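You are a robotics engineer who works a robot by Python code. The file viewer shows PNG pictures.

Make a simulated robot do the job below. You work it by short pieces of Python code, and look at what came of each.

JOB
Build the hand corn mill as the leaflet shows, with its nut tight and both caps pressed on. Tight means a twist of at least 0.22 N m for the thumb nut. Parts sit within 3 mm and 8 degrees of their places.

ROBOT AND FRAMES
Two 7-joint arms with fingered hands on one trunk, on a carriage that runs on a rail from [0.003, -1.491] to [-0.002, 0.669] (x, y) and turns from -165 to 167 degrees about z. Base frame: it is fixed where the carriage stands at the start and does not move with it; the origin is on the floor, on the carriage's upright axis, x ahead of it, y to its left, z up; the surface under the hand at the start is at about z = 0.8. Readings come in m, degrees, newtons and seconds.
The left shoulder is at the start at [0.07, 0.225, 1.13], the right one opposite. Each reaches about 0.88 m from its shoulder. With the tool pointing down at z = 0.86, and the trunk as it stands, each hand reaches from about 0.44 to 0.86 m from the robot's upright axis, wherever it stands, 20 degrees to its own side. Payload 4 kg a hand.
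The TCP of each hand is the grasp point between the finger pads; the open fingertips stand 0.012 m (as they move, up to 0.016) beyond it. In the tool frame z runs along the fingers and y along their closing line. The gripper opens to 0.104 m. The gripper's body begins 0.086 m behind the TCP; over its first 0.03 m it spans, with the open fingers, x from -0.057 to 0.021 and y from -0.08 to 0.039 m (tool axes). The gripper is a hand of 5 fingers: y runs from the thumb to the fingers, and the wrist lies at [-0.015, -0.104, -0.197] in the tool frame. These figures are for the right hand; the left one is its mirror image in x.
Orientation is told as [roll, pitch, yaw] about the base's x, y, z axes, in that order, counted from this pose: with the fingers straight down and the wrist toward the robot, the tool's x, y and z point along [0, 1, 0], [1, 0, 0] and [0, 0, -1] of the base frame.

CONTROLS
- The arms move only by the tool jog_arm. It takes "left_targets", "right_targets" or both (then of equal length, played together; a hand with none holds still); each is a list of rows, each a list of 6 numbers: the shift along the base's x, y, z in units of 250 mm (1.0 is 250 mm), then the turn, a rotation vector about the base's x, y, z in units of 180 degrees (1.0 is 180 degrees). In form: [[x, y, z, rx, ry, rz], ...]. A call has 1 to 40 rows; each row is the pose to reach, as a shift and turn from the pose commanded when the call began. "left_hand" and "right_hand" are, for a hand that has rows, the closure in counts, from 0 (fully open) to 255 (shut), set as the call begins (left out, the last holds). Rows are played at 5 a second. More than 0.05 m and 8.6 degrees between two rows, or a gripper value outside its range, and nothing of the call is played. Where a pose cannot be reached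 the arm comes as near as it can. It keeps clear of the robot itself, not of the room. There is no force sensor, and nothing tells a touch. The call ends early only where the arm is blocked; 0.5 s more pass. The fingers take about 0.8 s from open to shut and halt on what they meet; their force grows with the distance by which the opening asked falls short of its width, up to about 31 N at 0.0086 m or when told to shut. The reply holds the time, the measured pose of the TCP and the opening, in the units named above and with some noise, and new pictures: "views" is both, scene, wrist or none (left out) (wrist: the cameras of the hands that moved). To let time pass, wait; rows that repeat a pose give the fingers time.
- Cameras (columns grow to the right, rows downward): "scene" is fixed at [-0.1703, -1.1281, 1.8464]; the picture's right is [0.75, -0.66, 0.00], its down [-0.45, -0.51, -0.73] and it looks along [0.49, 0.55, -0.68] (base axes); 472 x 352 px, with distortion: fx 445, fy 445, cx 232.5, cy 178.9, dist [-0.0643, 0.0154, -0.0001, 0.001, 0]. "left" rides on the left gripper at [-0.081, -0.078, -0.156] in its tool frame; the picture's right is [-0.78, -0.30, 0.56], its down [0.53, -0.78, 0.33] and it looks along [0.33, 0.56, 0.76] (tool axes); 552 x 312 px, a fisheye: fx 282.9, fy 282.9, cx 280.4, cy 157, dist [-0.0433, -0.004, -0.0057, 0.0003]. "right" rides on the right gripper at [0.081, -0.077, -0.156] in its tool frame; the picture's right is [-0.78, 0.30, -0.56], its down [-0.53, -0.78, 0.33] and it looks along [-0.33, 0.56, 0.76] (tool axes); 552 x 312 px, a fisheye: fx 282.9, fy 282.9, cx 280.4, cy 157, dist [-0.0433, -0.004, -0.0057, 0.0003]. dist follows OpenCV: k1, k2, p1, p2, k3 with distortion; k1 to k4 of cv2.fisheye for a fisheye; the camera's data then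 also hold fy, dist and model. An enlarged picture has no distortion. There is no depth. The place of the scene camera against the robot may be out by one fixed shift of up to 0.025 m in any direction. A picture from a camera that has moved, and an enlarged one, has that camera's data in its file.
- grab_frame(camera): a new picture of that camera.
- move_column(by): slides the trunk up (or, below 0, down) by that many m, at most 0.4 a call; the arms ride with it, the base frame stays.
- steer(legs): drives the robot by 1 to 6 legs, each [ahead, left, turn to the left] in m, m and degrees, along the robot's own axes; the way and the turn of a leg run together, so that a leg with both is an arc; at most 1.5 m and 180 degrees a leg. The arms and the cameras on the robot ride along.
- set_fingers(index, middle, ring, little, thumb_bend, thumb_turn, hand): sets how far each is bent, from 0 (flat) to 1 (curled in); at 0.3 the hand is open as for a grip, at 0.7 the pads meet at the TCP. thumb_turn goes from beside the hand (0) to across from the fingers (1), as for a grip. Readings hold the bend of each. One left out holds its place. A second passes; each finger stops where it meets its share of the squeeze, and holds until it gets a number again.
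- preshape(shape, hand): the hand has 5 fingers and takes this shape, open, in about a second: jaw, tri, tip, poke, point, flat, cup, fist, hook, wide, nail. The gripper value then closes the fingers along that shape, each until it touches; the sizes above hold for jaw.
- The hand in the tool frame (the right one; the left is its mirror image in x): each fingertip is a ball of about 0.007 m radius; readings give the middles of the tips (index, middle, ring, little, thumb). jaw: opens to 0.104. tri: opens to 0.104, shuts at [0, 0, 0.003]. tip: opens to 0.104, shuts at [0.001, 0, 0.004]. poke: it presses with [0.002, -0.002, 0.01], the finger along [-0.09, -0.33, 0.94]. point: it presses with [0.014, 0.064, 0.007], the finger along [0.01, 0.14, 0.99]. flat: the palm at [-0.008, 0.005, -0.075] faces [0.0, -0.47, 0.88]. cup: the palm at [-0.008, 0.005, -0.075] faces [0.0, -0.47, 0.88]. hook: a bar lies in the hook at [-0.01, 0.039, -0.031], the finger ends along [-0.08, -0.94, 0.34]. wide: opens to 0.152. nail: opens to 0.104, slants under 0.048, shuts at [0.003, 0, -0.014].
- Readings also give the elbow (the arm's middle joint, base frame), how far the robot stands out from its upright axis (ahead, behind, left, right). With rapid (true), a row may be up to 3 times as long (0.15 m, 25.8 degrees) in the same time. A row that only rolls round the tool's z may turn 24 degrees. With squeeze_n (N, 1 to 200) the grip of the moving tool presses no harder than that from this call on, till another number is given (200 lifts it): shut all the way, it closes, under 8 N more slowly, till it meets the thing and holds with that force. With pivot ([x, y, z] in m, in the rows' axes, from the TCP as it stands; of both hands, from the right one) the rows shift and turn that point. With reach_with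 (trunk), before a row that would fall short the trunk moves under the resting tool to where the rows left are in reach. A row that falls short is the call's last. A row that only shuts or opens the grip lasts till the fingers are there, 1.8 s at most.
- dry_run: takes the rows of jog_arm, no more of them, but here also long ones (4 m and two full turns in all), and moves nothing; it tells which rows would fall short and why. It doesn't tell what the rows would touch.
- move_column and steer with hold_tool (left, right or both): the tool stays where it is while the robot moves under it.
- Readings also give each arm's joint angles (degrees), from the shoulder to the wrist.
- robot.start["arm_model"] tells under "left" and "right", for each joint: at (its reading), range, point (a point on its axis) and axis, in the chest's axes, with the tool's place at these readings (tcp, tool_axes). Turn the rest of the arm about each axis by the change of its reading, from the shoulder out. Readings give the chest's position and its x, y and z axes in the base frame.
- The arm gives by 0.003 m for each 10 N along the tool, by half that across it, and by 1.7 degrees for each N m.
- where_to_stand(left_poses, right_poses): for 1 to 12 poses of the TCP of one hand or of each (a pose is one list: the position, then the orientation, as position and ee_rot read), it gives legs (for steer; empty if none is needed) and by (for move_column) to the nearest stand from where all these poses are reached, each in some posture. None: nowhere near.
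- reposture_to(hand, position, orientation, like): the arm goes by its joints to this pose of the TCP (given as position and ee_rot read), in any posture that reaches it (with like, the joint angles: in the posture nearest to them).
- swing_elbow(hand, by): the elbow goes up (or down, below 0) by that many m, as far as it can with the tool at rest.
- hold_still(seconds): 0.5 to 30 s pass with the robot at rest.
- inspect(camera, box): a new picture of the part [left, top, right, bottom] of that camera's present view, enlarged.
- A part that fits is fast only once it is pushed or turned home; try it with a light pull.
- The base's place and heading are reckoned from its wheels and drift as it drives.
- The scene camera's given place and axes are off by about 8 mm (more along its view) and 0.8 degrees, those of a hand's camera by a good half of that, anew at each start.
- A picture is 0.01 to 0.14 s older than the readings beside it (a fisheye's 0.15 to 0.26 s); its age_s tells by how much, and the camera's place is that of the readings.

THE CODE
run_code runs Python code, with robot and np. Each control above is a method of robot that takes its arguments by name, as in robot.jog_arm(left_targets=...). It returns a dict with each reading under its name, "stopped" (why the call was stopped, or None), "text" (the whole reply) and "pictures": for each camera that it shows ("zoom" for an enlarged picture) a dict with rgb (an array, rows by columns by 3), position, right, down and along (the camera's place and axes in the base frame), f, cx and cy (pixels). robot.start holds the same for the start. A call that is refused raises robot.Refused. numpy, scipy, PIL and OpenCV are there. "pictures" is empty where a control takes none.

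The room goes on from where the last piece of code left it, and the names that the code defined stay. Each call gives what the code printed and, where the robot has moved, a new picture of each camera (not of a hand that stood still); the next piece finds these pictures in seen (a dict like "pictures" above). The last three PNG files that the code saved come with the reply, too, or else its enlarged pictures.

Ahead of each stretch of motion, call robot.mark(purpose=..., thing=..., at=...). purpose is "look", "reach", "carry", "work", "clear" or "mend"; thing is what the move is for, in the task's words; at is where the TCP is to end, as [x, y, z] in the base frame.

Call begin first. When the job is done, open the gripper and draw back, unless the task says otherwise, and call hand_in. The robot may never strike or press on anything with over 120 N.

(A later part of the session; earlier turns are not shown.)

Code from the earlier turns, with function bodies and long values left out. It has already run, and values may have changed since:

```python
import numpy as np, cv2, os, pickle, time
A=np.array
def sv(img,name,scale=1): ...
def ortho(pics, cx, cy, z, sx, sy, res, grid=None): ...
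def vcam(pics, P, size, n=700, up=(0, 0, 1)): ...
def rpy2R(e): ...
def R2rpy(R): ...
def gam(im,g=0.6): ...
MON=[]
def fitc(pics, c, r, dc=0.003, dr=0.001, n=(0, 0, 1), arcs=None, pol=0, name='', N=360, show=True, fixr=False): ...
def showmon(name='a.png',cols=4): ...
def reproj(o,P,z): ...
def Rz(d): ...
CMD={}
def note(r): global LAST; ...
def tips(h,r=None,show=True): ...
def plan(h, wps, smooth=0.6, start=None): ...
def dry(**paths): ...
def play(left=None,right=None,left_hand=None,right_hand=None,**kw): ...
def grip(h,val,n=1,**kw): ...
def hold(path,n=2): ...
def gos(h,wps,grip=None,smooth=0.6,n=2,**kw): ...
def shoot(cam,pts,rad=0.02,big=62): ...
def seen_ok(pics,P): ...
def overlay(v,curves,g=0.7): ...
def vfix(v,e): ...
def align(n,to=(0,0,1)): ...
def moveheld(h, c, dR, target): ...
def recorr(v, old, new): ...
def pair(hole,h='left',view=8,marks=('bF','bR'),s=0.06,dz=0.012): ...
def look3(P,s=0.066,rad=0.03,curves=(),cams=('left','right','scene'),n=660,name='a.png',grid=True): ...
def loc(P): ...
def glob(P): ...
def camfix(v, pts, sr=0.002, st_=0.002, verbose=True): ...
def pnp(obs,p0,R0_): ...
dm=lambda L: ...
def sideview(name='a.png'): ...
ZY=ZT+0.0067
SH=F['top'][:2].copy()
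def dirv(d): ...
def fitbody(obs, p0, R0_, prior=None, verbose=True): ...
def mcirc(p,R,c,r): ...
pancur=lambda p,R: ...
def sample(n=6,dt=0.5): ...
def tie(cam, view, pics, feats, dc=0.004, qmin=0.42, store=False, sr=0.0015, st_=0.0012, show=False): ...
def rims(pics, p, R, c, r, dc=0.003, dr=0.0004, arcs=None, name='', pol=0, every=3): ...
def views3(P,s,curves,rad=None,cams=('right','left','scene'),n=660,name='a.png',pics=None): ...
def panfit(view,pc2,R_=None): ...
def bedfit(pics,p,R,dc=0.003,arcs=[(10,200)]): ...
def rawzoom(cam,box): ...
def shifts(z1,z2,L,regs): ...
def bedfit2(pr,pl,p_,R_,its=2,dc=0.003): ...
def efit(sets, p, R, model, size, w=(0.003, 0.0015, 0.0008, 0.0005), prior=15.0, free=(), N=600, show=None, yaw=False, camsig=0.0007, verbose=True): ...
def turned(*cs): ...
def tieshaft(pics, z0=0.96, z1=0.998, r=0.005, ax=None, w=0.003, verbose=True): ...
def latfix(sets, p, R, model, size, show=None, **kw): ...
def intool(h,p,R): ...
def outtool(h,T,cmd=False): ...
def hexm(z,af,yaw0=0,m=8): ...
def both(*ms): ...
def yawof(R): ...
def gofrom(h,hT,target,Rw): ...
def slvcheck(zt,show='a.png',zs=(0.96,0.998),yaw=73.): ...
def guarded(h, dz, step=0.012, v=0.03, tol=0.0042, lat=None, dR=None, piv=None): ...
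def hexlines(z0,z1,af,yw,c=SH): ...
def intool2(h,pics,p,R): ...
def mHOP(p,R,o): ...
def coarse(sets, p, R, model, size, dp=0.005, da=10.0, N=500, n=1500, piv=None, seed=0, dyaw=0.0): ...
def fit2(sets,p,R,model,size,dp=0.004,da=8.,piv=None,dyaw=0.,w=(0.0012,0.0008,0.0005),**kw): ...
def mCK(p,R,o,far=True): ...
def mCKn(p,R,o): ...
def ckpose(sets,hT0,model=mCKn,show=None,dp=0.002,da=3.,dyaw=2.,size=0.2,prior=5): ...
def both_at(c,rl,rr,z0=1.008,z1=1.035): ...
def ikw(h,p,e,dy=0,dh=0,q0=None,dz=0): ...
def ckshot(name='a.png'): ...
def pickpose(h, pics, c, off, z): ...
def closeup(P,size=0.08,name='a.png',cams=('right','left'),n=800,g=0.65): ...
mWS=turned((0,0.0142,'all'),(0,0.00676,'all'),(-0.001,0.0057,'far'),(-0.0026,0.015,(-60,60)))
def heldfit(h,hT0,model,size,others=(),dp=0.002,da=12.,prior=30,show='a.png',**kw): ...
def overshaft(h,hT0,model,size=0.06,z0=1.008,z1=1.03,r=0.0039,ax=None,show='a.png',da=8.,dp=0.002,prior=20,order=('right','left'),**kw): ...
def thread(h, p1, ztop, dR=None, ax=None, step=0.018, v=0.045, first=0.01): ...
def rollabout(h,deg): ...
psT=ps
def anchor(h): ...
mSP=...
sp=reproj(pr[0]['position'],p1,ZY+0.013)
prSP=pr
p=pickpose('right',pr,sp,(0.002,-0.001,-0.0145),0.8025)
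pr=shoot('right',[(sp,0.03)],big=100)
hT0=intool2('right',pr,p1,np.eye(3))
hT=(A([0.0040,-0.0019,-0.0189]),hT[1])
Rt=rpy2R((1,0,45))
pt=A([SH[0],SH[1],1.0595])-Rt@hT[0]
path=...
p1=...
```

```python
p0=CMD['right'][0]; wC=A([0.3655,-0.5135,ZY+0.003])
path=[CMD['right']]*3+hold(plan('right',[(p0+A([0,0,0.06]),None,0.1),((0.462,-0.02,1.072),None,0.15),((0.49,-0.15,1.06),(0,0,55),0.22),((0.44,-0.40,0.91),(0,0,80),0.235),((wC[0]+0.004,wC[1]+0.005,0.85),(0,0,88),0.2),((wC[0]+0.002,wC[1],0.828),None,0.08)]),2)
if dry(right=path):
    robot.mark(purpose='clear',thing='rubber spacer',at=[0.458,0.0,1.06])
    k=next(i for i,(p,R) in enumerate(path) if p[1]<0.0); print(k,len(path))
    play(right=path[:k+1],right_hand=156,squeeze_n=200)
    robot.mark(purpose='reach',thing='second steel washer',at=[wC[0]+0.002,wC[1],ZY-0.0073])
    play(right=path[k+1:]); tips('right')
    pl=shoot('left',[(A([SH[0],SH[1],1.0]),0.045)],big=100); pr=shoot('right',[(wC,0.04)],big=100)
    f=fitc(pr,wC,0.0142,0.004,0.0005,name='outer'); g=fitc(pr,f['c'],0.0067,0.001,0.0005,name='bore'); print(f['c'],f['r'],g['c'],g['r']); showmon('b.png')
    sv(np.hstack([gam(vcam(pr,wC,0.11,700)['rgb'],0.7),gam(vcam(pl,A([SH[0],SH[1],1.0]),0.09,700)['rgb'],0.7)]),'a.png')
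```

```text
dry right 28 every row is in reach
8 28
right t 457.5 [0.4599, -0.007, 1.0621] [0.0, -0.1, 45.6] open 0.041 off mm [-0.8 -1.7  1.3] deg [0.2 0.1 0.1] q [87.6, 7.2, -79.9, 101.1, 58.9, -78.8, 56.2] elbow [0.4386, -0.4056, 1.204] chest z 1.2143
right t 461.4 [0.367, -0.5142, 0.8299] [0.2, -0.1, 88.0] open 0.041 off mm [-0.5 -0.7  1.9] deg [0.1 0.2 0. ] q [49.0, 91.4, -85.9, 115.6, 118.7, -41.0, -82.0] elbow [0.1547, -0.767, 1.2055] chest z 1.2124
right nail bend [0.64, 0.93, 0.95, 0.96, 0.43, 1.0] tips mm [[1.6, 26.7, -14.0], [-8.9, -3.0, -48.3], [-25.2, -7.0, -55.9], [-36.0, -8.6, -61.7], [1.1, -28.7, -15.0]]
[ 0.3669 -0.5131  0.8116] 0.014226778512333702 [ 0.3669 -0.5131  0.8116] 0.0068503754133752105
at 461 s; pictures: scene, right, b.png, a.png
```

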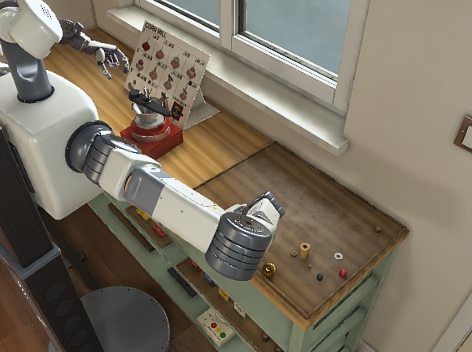

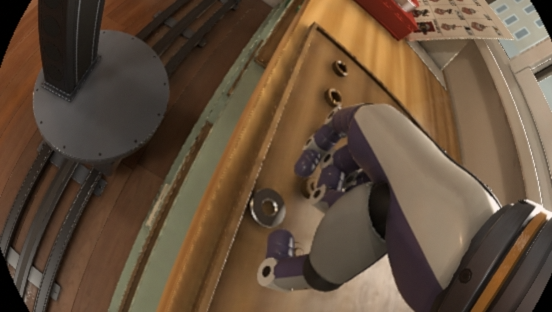

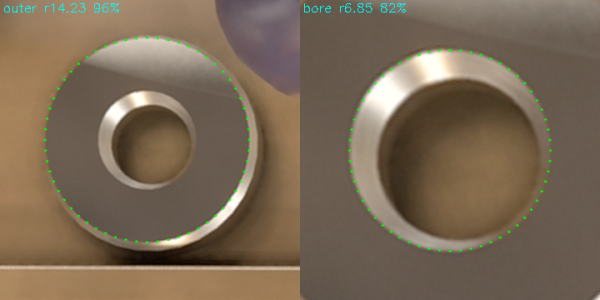

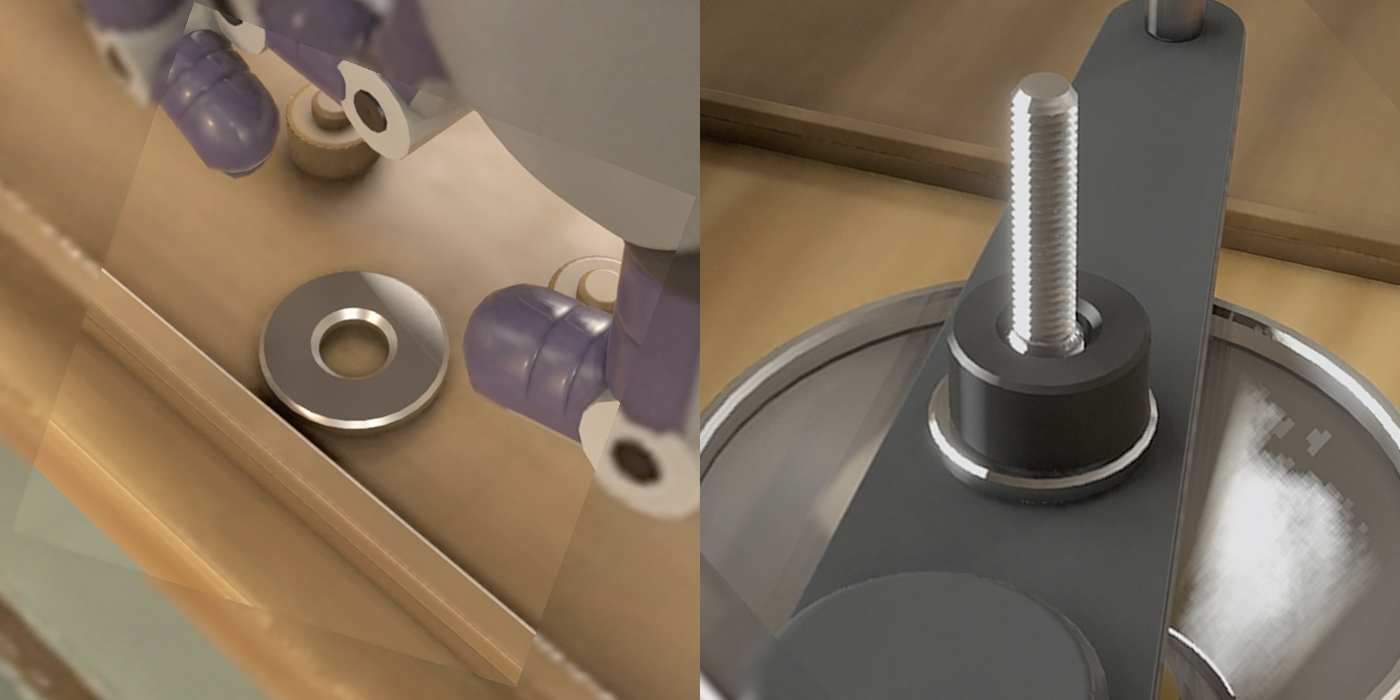

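```python
src='''
def nailpick(h,pr,c,model,rtop,zs,thing,at,size=0.06,dz=-0.0073):
    p=pickpose(h,pr,c,(0.002,-0.0005,-0.0145),zs+dz); z0=CMD[h][0][2]
    gos(h,[(A([p[0],p[1],z0-0.01]),None,0.04),(p+A([0,0,0.008]),None,0.05),(p,None,0.025)],n=2); tips(h)
    q=shoot(h,[(c,0.03)],big=100); f=fitc(q,c,rtop,0.004,0.0005); MON.clear(); h0=intool2(h,q,f['c'],np.eye(3)); print('in tool',(h0[0]*1000).round(1),f['q'])
    sv(gam(vcam(q,c,0.08,700)['rgb'],0.7),'b.png')
    if abs(h0[0][0]-0.002)>0.0018 or abs(h0[0][1])>0.0035: print('NOT CENTRED'); return None
    grip(h,255,n=8,squeeze_n=5); robot.mark(purpose='carry',thing=thing,at=at)
    p0,R0_=CMD[h]; play(**{h:hold([(p0+A([0,0,0.008*i]),R0_) for i in range(1,6)],2)}); tips(h)
    return heldfit(h,(A([0.0027,-0.002,-0.0100]),h0[1]),model,size)
'''
open('/workdir/lib19.py','a').write(src); exec(src)
o=nailpick('right',pr,f['c'],mWS,0.0142,ZY,'second steel washer',[SH[0],SH[1],0.998])
if o: p1,R1,hT,S=o
```

```text
arm off [-0.3 -2.6  1.6] to [ 0.3692 -0.5108  0.8013]
right t 463.3 [0.368, -0.5118, 0.8015] [0.3, -0.1, 88.0] open 0.041 off mm [-1.2 -1.   0.2] deg [0.1 0.3 0. ] q [46.9, 88.1, -87.2, 112.5, 118.6, -38.2, -84.0] elbow [0.1676, -0.7614, 1.1929] chest z 1.2124
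right nail bend [0.64, 0.93, 0.95, 0.96, 0.43, 1.0] tips mm [[1.6, 26.7, -14.0], [-8.9, -3.0, -48.3], [-25.2, -7.0, -55.9], [-36.0, -8.6, -61.7], [1.1, -28.7, -15.0]]
in tool [ 1.   1.1 -8.2] 0.8083333333333333
right t 465.9 [0.3681, -0.5126, 0.8028] [0.2, -0.1, 88.0] open 0.0225 off mm [-1.1 -1.8  1.5] deg [0.1 0.2 0. ] q [46.9, 88.2, -87.1, 112.6, 118.6, -38.3, -84.0] elbow [0.1665, -0.7614, 1.1901] chest z 1.2124
right nail bend [0.72, 0.99, 1.0, 1.0, 0.5, 1.0] tips mm [[3.2, 18.1, -13.1], [-8.5, -1.6, -58.0], [-25.0, -5.3, -63.7], [-37.2, -5.4, -69.4], [1.3, -21.1, -13.6]]
right t 467.4 [0.3696, -0.5139, 0.8415] [0.2, -0.1, 88.0] open 0.0216 off mm [ 0.4 -3.1  0.2] deg [0.1 0.2 0. ] q [49.1, 92.2, -83.8, 116.7, 118.3, -42.5, -80.2] elbow [0.1523, -0.7646, 1.21] chest z 1.2124
right nail bend [0.72, 0.99, 1.0, 1.0, 0.5, 1.0] tips mm [[3.2, 18.1, -13.1], [-8.5, -1.6, -58.0], [-25.0, -5.3, -63.7], [-37.2, -5.4, -69.4], [1.3, -21.1, -13.6]]
coarse [ 0.3657 -0.5155  0.8525] [0.025 0.024 0.999] score 0.695
efit p [ 0.3663 -0.5149  0.8514] rpy [-0.9  0.3 -0.1] axis [0.005 0.016 1.   ] sd [0.4 0.3 0.7] [0.6 0.6 0.1] cam shift mm [] n 149
in tool [ 3.1 -1.6 -9.3] axis [-0.003  0.019 -1.   ] tilt 1.0
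at 467 s; pictures: scene, right, b.png, a.png
```

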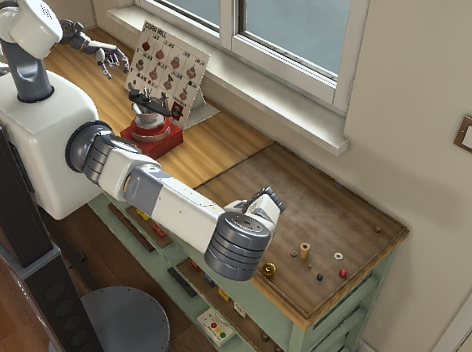

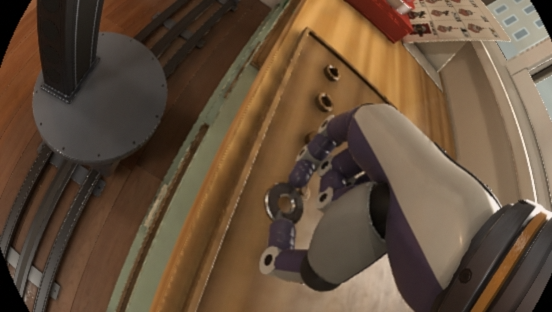

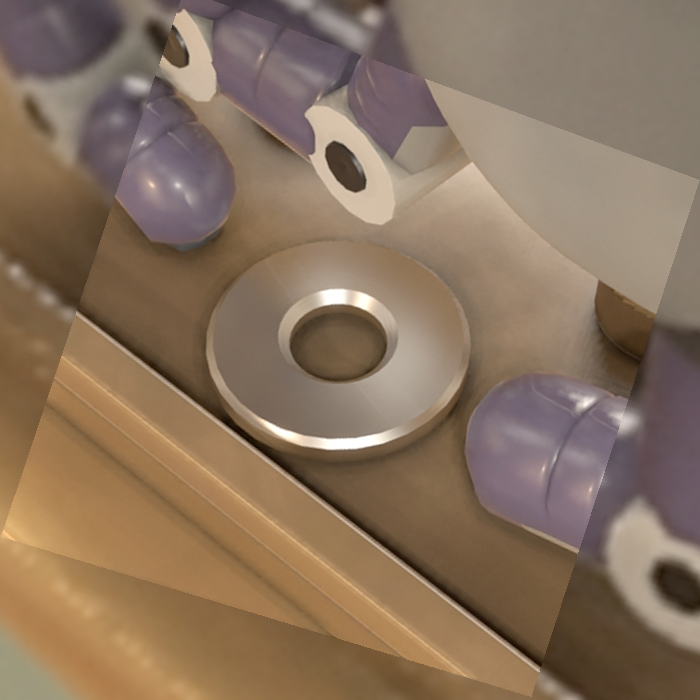

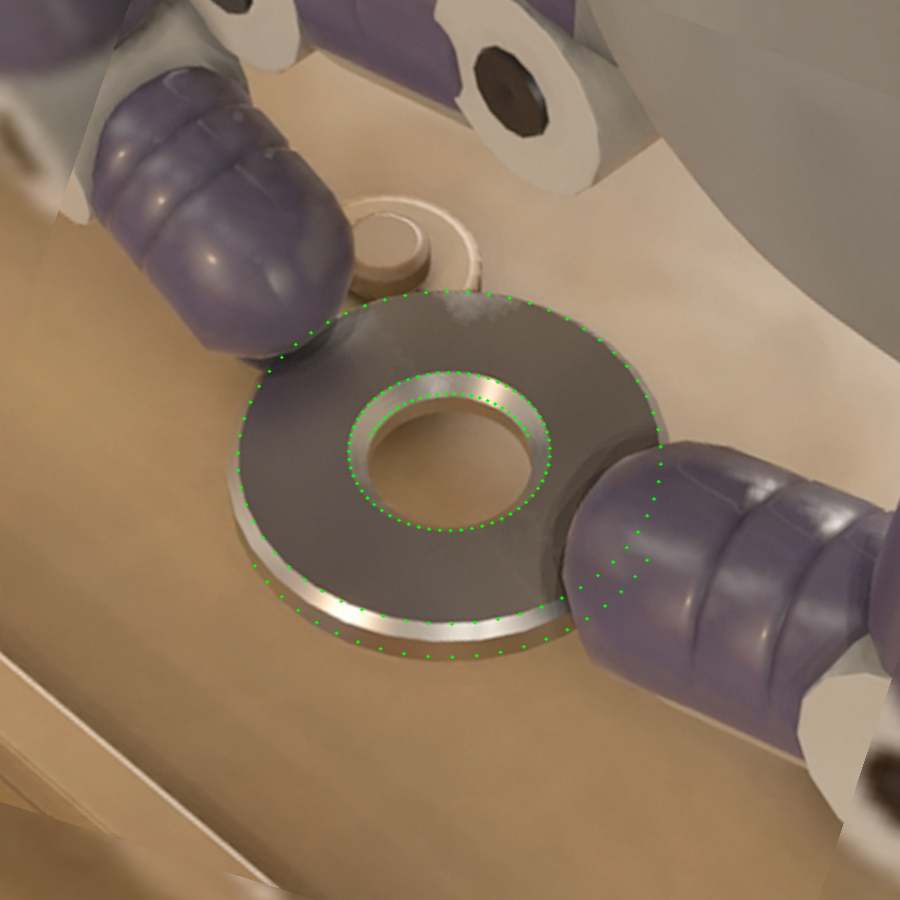

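```python
Rt=rpy2R((3,0,50)); pt=A([SH[0],SH[1],1.050])-Rt@hT[0]
path=hold(plan('right',[((0.44,-0.40,0.915),(0,0,80),0.2),((0.50,-0.15,1.066),(2,0,56),0.235),(pt+A([0.004,-0.015,0.02]),Rt,0.2),(pt,None,0.05)]),3)
if dry(right=path):
    play(right=path); tips('right')
    p1,R1,S=overshaft('right',hT,mWS,z0=1.01,z1=1.028)
```

```text
dry right 24 every row is in reach
right t 472.3 [0.4529, 0.0333, 1.0387] [3.1, -0.3, 50.2] open 0.0219 off mm [-0.  -1.1 -1.9] deg [ 0.3 -0.1  0.2] q [86.2, 3.0, -82.2, 95.2, 59.8, -71.7, 53.1] elbow [0.4371, -0.3801, 1.1936] chest z 1.212
right nail bend [0.72, 0.99, 1.0, 1.0, 0.5, 1.0] tips mm [[3.2, 18.1, -13.1], [-8.5, -1.6, -58.0], [-25.0, -5.3, -63.7], [-37.2, -5.4, -69.4], [1.3, -21.1, -13.6]]
shaft seen 0.1 mm along [-0.14  0.99  0.  ]
shaft seen 0.9 mm along [0.94 0.34 0.  ]
coarse [0.4491 0.0334 1.0491] [ 0.066 -0.029  0.997] score 1.228
efit p [0.4487 0.0334 1.0495] rpy [ -1.1   4.1 -38. ] axis [ 0.069 -0.029  0.997] sd [0.3 0.1 0.4] [0.2 0.3 0.1] cam shift mm [[-0.4, 0.3]] n 300
in tool [ 3.1 -1.8 -9.4] from axis mm [-1.16 -1.36] z 1.0495 tilt 4.3
at 472 s; pictures: scene, right, b.png, a.png
```

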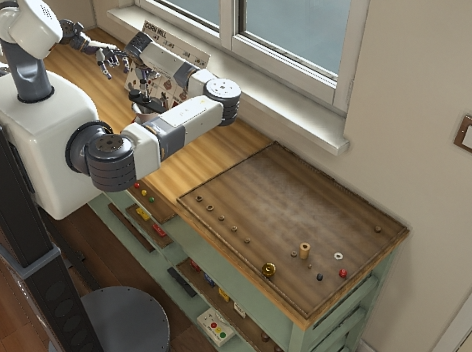

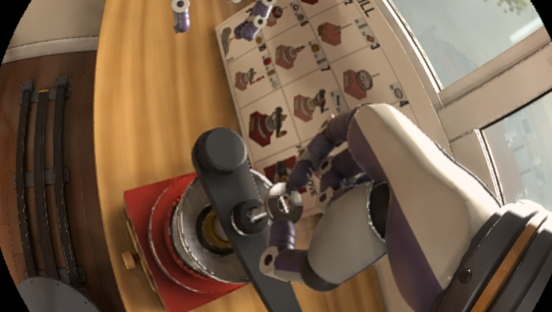

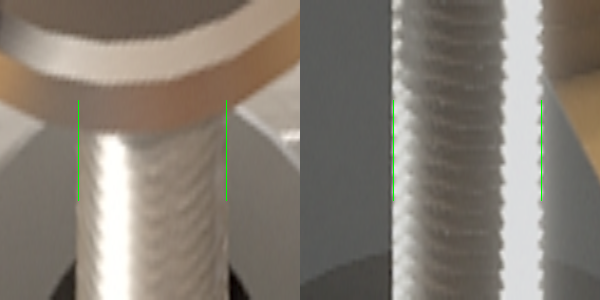

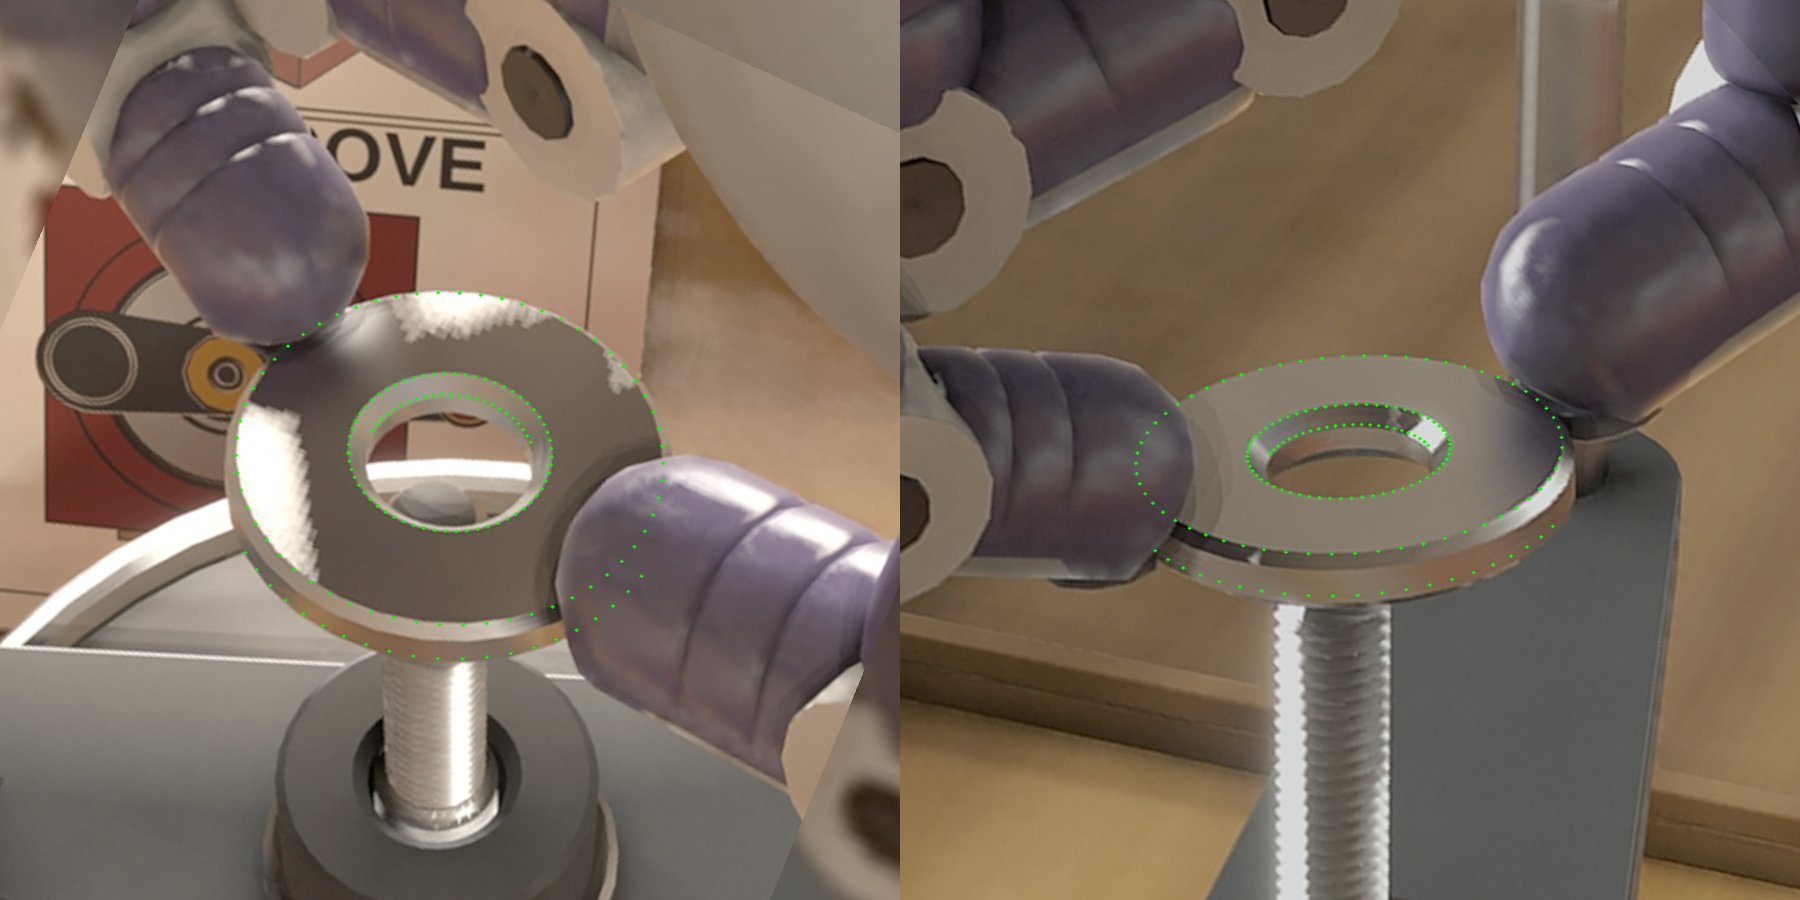

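```python
ok=thread('right',p1,1.0068,dR=rollabout('right',-1.5),first=0.012); tips('right'); print(R2rpy(CMD['right'][1]))
time.sleep(0.3); S=closeup(A([SH[0],SH[1],1.01]),0.09)
nc=A([0.3675,-0.6535,ZY+0.012])
sv(np.hstack([gam(vcam(prSP,nc,0.06,700)['rgb'],0.6),gam(vcam(psT,nc,0.06,700)['rgb'],0.6)]),'b.png')
```

```text
start off [-1.1 -1.3  1. ]
 step 0 z 1.0133 off [-0.4 -2.2  1.7] fingers 0.0
 step 1 z 0.998 off [-1.2 -1.3  2.2] fingers 0.0
right nail bend [0.72, 0.99, 1.0, 1.0, 0.5, 1.0] tips mm [[3.2, 18.1, -13.1], [-8.5, -1.6, -58.0], [-25.0, -5.3, -63.7], [-37.2, -5.4, -69.4], [1.3, -21.1, -13.6]]
[ 1.5  0.  50. ]
at 476 s; pictures: scene, right, a.png, b.png
```

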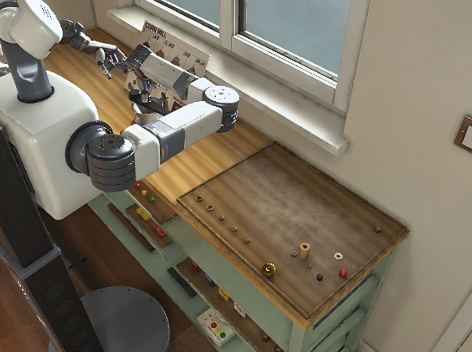

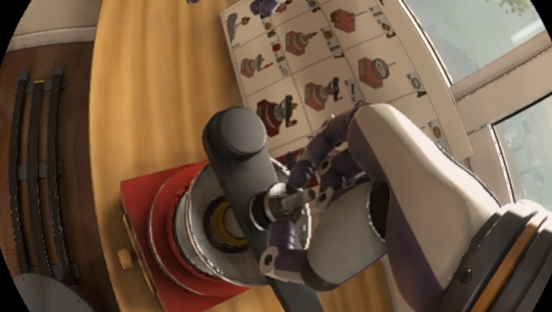

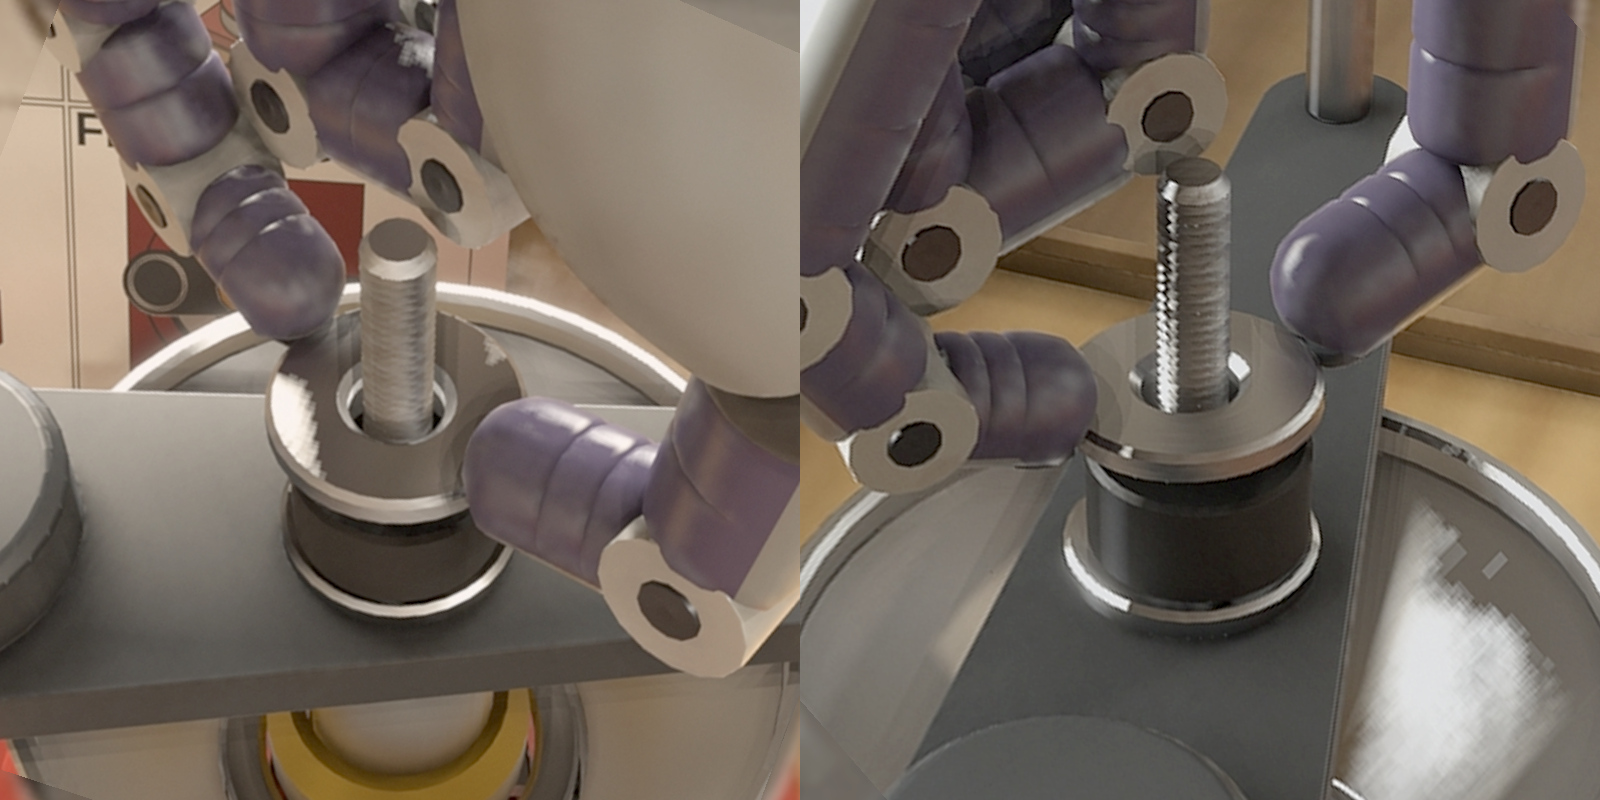

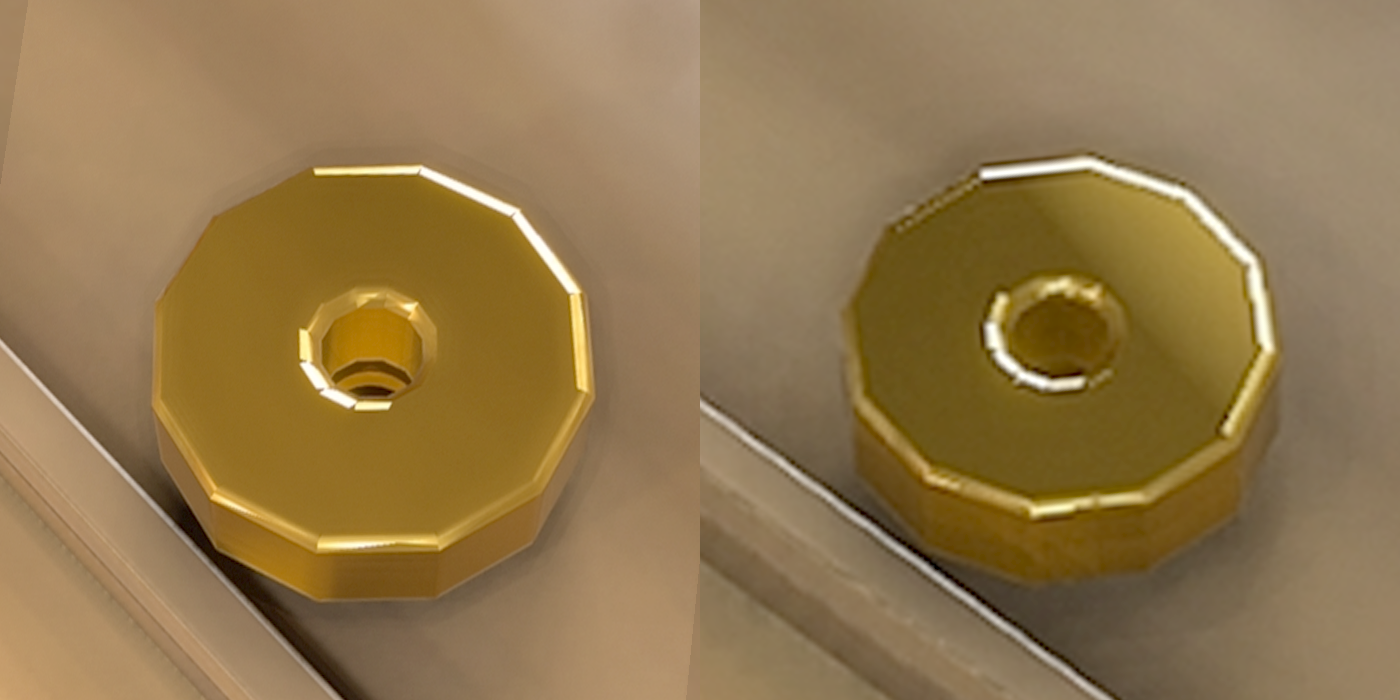

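```python
p0=CMD['right'][0]; nc=A([0.3675,-0.6545,ZY+0.012])
path=[CMD['right']]*3+plan('right',[(p0+A([0,0,0.05]),None,0.1),((0.462,-0.02,1.072),None,0.15),((0.50,-0.15,1.06),(0,0,55),0.22),((0.455,-0.46,0.925),(0,0,74),0.235),((nc[0]+0.004,nc[1]+0.006,0.875),(0,-1.2,80),0.22),((nc[0],nc[1],0.855),None,0.08)])
if dry(right=path):
    robot.mark(purpose='clear',thing='second steel washer',at=[0.458,0.0,1.06])
    k=next(i for i,(p,R) in enumerate(path) if p[1]<0.0); print(k,len(path))
    play(right=path[:k+1],right_hand=156,squeeze_n=200)
    robot.mark(purpose='reach',thing='thumb nut',at=[nc[0],nc[1],0.8195])
    play(right=path[k+1:])
    note(robot.preshape(shape='tri',hand='right')); tips('right')
    pl=shoot('left',[(A([SH[0],SH[1],1.01]),0.045)],big=100); pr=shoot('right',[(nc,0.03)],big=100)
    sv(np.hstack([gam(vcam(pr,nc,0.06,800)['rgb'],0.7),gam(vcam(pl,A([SH[0],SH[1],1.01]),0.08,800)['rgb'],0.7)]),'a.png')
    sv(gam(ortho(pr,nc[0],nc[1],nc[2],0.06,0.06,0.0001,grid=0.01),0.7),'b.png')
```

```text
dry right 28 every row is in reach
8 28
right t 478.7 [0.4643, -0.018, 1.0666] [1.6, -0.1, 50.5] open 0.0415 off mm [0.7 0.  2. ] deg [0.2 0.1 0. ] q [87.7, 10.7, -79.0, 101.7, 63.3, -74.8, 49.6] elbow [0.4417, -0.4244, 1.2031] chest z 1.2131
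right t 482.9 [0.3676, -0.6559, 0.8561] [0.0, -1.3, 79.9] open 0.0415 off mm [ 0.1 -1.4  1.1] deg [ 0.1 -0.  -0.1] q [54.9, 102.3, -91.1, 100.0, 139.5, -53.5, -104.3] elbow [0.1035, -0.7689, 1.2411] chest z 1.2086
right tri bend [0.32, 0.35, 0.95, 0.96, 0.36, 0.97] tips mm [[8.5, 57.2, 3.0], [-9.6, 52.4, 5.8], [-24.5, -6.7, -55.2], [-36.5, -8.8, -62.3], [2.1, -58.2, 2.3]]
at 484 s; pictures: scene, right, a.png, b.png
```

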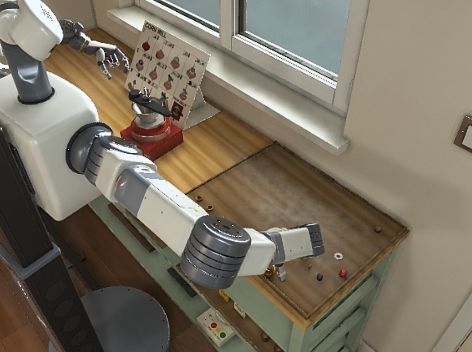

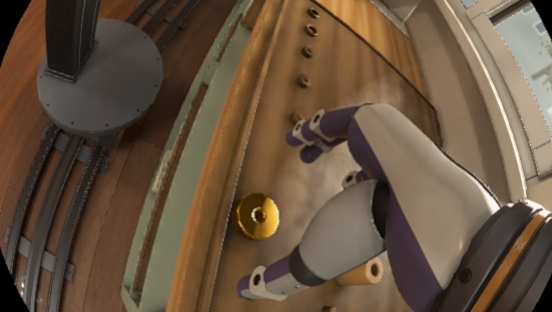

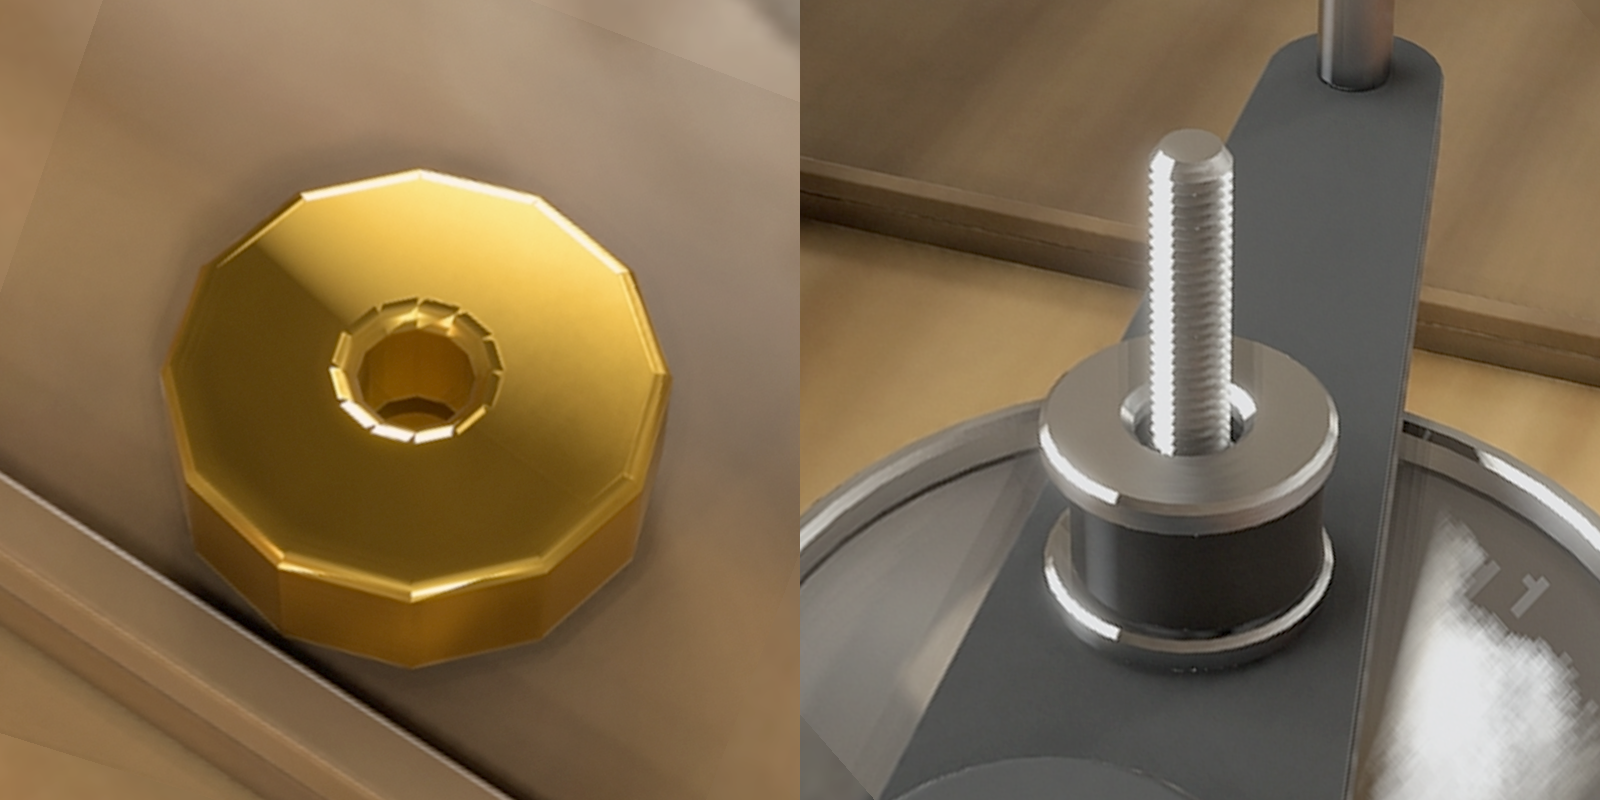

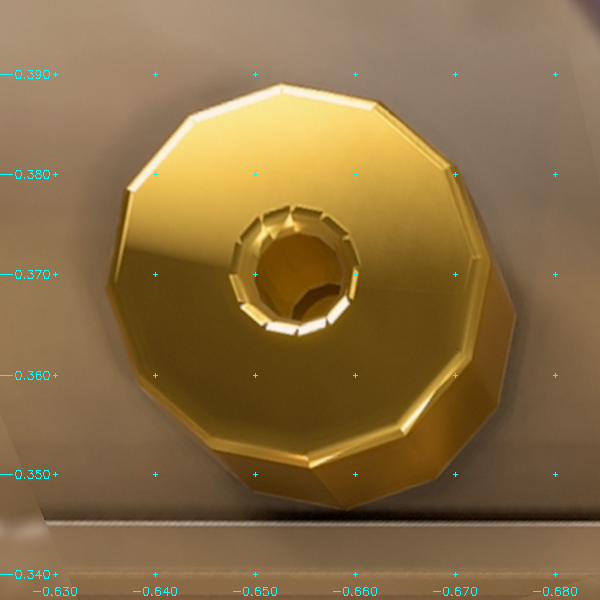

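```python
src='''
NT=dict(r=0.019,h=0.011,c=0.0007)
def mNT(p,R,o):
    d=(o-p)@R; a0=np.degrees(np.arctan2(d[1],d[0])); out=[]; t=np.linspace(0.15,0.85,6)[:,None]
    def edge(k,r,z):
        a,b=np.radians([30*k,30*k+30]); return p+((1-t)*A([r*np.cos(a),r*np.sin(a),z])+t*A([r*np.cos(b),r*np.sin(b),z]))@R.T
    for k in range(12):
        c=np.cos(np.radians(30*k+15-a0))
        if c>0.25: out+=[edge(k,NT['r'],-NT['c']),edge(k,NT['r'],-NT['h']+NT['c'])]
        else: out.append(edge(k,NT['r']-NT['c']*0.3,-NT['c']*0.5))
    return out+turned((0,0.0064,'all'))(p,R,o)
'''
open('/workdir/lib20.py','w').write(src); exec(src)
for hh in (0.010,0.011,0.012):
    NT['h']=hh; p1,R1=efit([pr,prSP,psT],A([0.370,-0.654,ZY+0.012]),Rz(4.2),mNT,0.06,w=(0.002,0.0012,0.0008,0.0005),prior=0.3,yaw=True,camsig=0.003,show='a%d.png'%(hh*1000))
```

```text
efit p [ 0.3689 -0.655   0.8233] rpy [-0.   0.1  4.2] axis [0.002 0.001 1.   ] sd [0.2 0.1 0.3] [0.2 0.2 0.3] cam shift mm [[-0.6, 1.3], [-1.1, 0.1]] n 435
efit p [ 0.369  -0.6549  0.823 ] rpy [-0.1  0.1  4.2] axis [0.002 0.002 1.   ] sd [0.1 0.1 0.3] [0.2 0.2 0.3] cam shift mm [[-0.5, 1.3], [-1.1, -0.0]] n 449
efit p [ 0.3698 -0.6543  0.8215] rpy [-0.1 -0.   4.2] axis [-0.     0.002  1.   ] sd [0.1 0.1 0.3] [0.2 0.2 0.3] cam shift mm [[-0.9, 1.2], [-1.3, -0.1]] n 451
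at 484 s; pictures: a10.png, a11.png, a12.png
```

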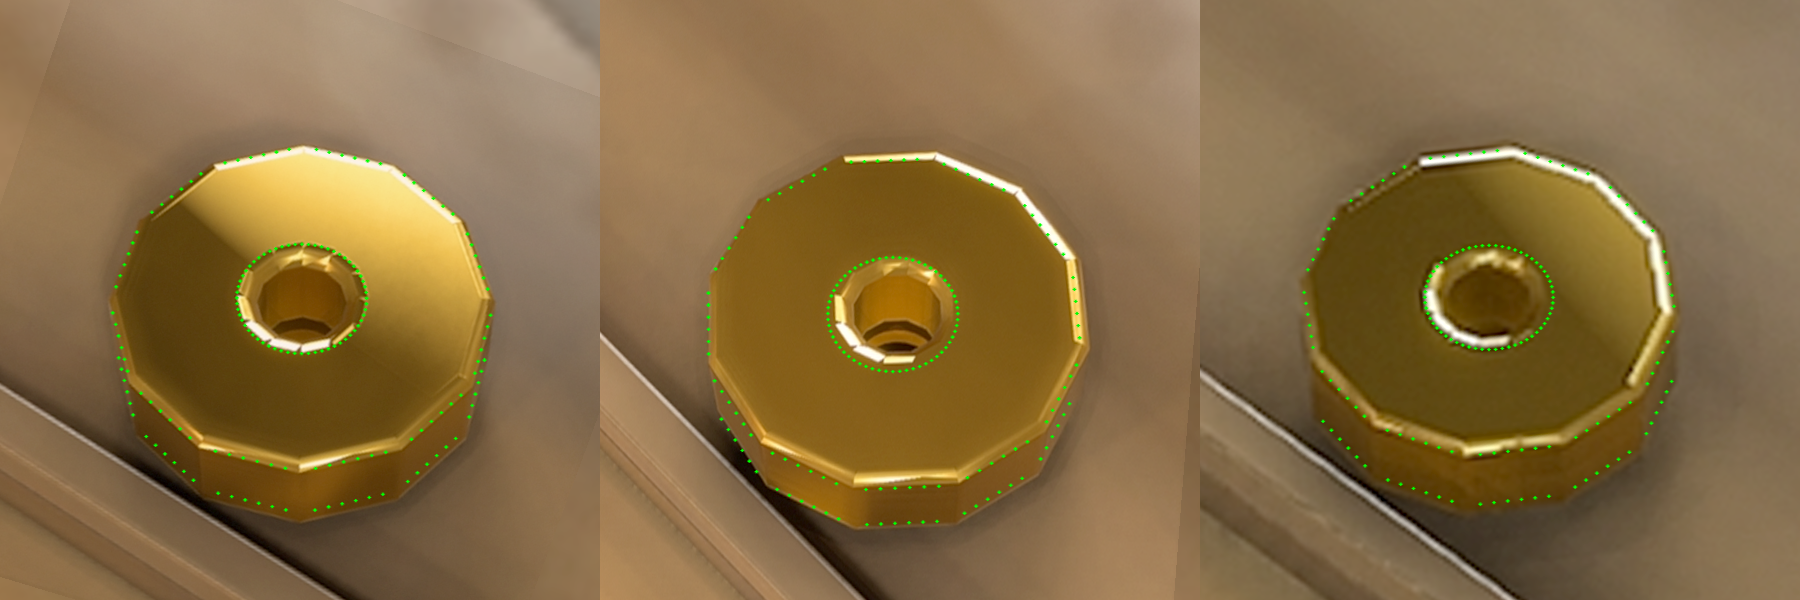

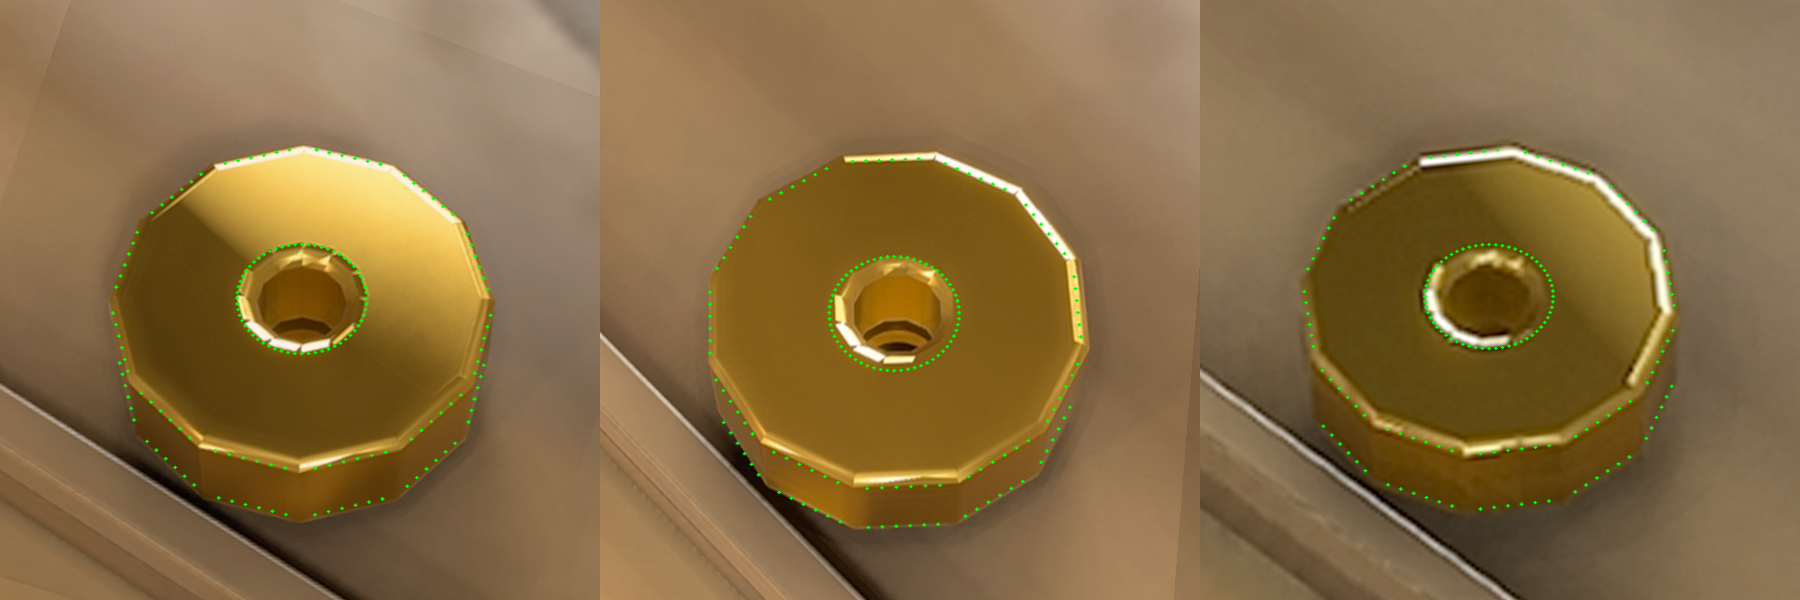

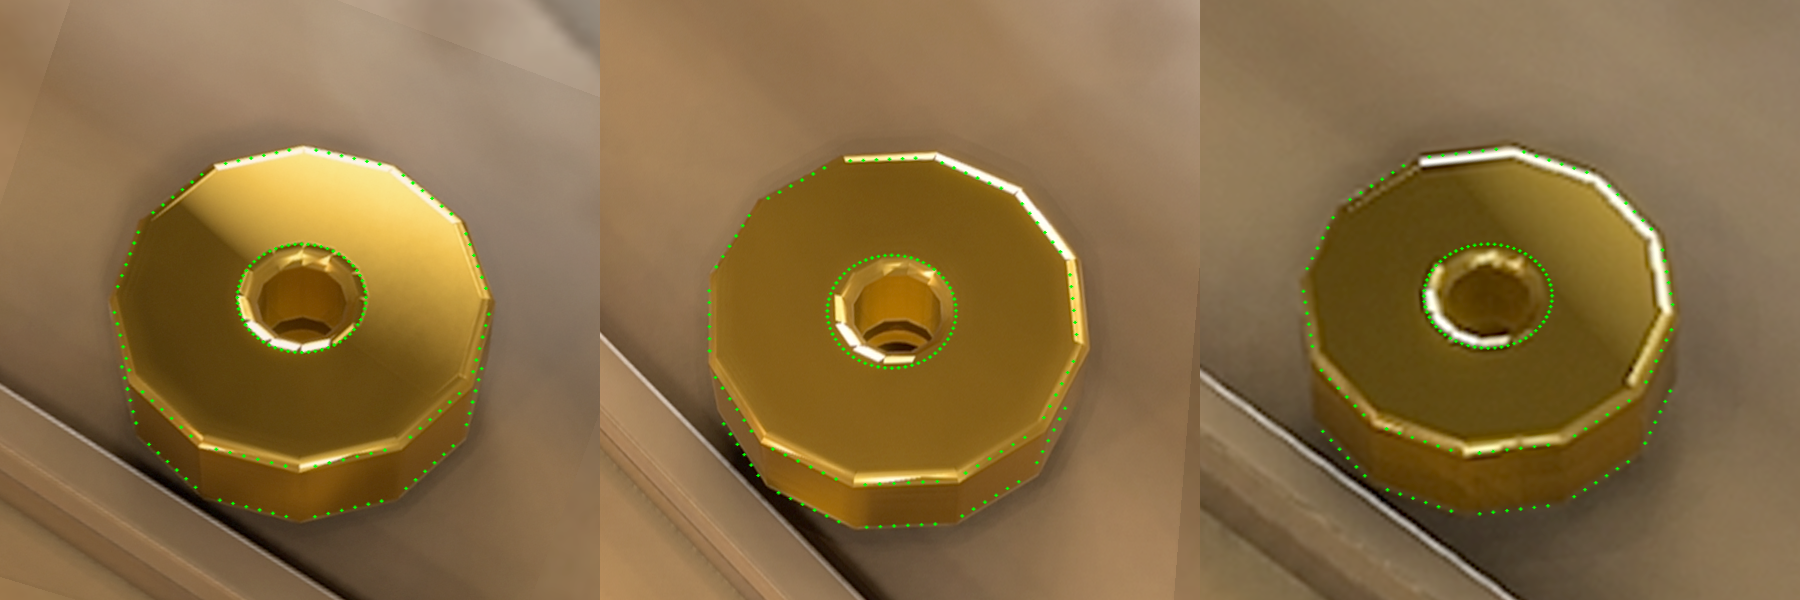

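```python
NT.update(h=0.012,r=0.0191); nc=reproj(pr[0]['position'],p1,ZY+0.012); print(nc)
p=pickpose('right',pr,nc,(0.0,-0.0012,0.0),0.8200)
gos('right',[(p+A([0,0,0.028]),None,0.015),(p+A([0,0,0.008]),None,0.05),(p,None,0.025)],grip=130,n=2); tips('right')
q=shoot('right',[(nc,0.035)],big=100); p1,R1=fit2([q],nc,Rz(4.2),mNT,0.07,dp=0.002,da=0.3,dyaw=1,prior=0.3,yaw=True,show='b.png'); p1=reproj(q[0]['position'],p1,ZY+0.012)
hT0=intool2('right',q,p1,R1); print('in tool',(hT0[0]*1000).round(1))
if abs(hT0[0][0])<0.002 and abs(hT0[0][1])<0.0045:
    grip('right',255,n=8,squeeze_n=14)
    robot.mark(purpose='carry',thing='thumb nut',at=[SH[0],SH[1],1.05])
    gos('right',[(CMD['right'][0]+A([0,0,0.035]),None,0.045)],n=2); tips('right')
    p1,R1,hT,S=heldfit('right',(A([0,-0.002,hT0[0][2]]),hT0[1]),mNT,0.07,da=5,dyaw=10,yaw=True,dp=0.003)
```

```text
[ 0.3703 -0.654   0.8206]
arm off [ 0.3 -0.4  0.9] to [ 0.3703 -0.6525  0.82  ]
right t 487.4 [0.3691, -0.6522, 0.8195] [0.0, -1.3, 79.9] open 0.0506 off mm [-1.2  0.3 -0.5] deg [ 0.1 -0.  -0.1] q [53.5, 98.2, -94.5, 96.7, 141.7, -49.9, -108.5] elbow [0.1227, -0.7666, 1.2254] chest z 1.2086
right tri bend [0.5, 0.51, 0.95, 0.96, 0.5, 1.0] tips mm [[8.9, 31.3, 4.1], [-8.5, 32.0, 4.0], [-24.5, -6.7, -55.2], [-36.2, -9.4, -62.0], [0.6, -33.0, 3.2]]
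coarse [ 0.3706 -0.6543  0.8223] [ 0.002 -0.002  1.   ] score 0.917
efit p [ 0.3696 -0.6549  0.8237] rpy [-0.   0.2  3.9] axis [0.004 0.001 1.   ] sd [0.2 0.1 0.3] [0.2 0.2 0.3] cam shift mm [] n 166
in tool [-1.1 -0.2 -0.2]
right t 489.9 [0.3691, -0.6527, 0.8195] [0.0, -1.3, 79.9] open 0.03 off mm [-1.2 -0.2 -0.5] deg [ 0.1 -0.  -0.1] q [53.5, 98.2, -94.5, 96.7, 141.8, -49.9, -108.6] elbow [0.1227, -0.7666, 1.2254] chest z 1.2086
right tri bend [0.6, 0.62, 1.0, 1.0, 0.55, 1.0] tips mm [[8.5, 20.2, 3.8], [-9.2, 18.0, 4.2], [-25.2, -6.0, -63.6], [-35.1, -6.9, -69.9], [0.5, -26.9, 2.9]]
right t 491.8 [0.3701, -0.6545, 0.8562] [0.0, -1.3, 79.9] open 0.0285 off mm [-0.2 -2.   1.2] deg [ 0.1 -0.  -0.1] q [54.5, 101.9, -90.4, 99.9, 139.3, -53.5, -104.0] elbow [0.1021, -0.7669, 1.2376] chest z 1.2086
right tri bend [0.6, 0.61, 1.0, 1.0, 0.55, 1.0] tips mm [[8.8, 18.9, 3.8], [-9.2, 18.0, 4.2], [-24.8, -4.1, -64.8], [-37.4, -5.0, -70.5], [0.1, -26.0, 3.1]]
coarse [ 0.3703 -0.6547  0.8565] [-0.034  0.032  0.999] score 0.884
efit p [ 0.3696 -0.6554  0.8578] rpy [-0.9 -0.1  5.4] axis [-0.003  0.016  1.   ] sd [0.2 0.2 0.4] [0.5 0.4 0.9] cam shift mm [] n 150
in tool [ 0.3 -1.8 -2.4] axis [ 0.007  0.038 -0.999] tilt 0.9
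at 492 s; pictures: scene, right, b.png, a.png
```

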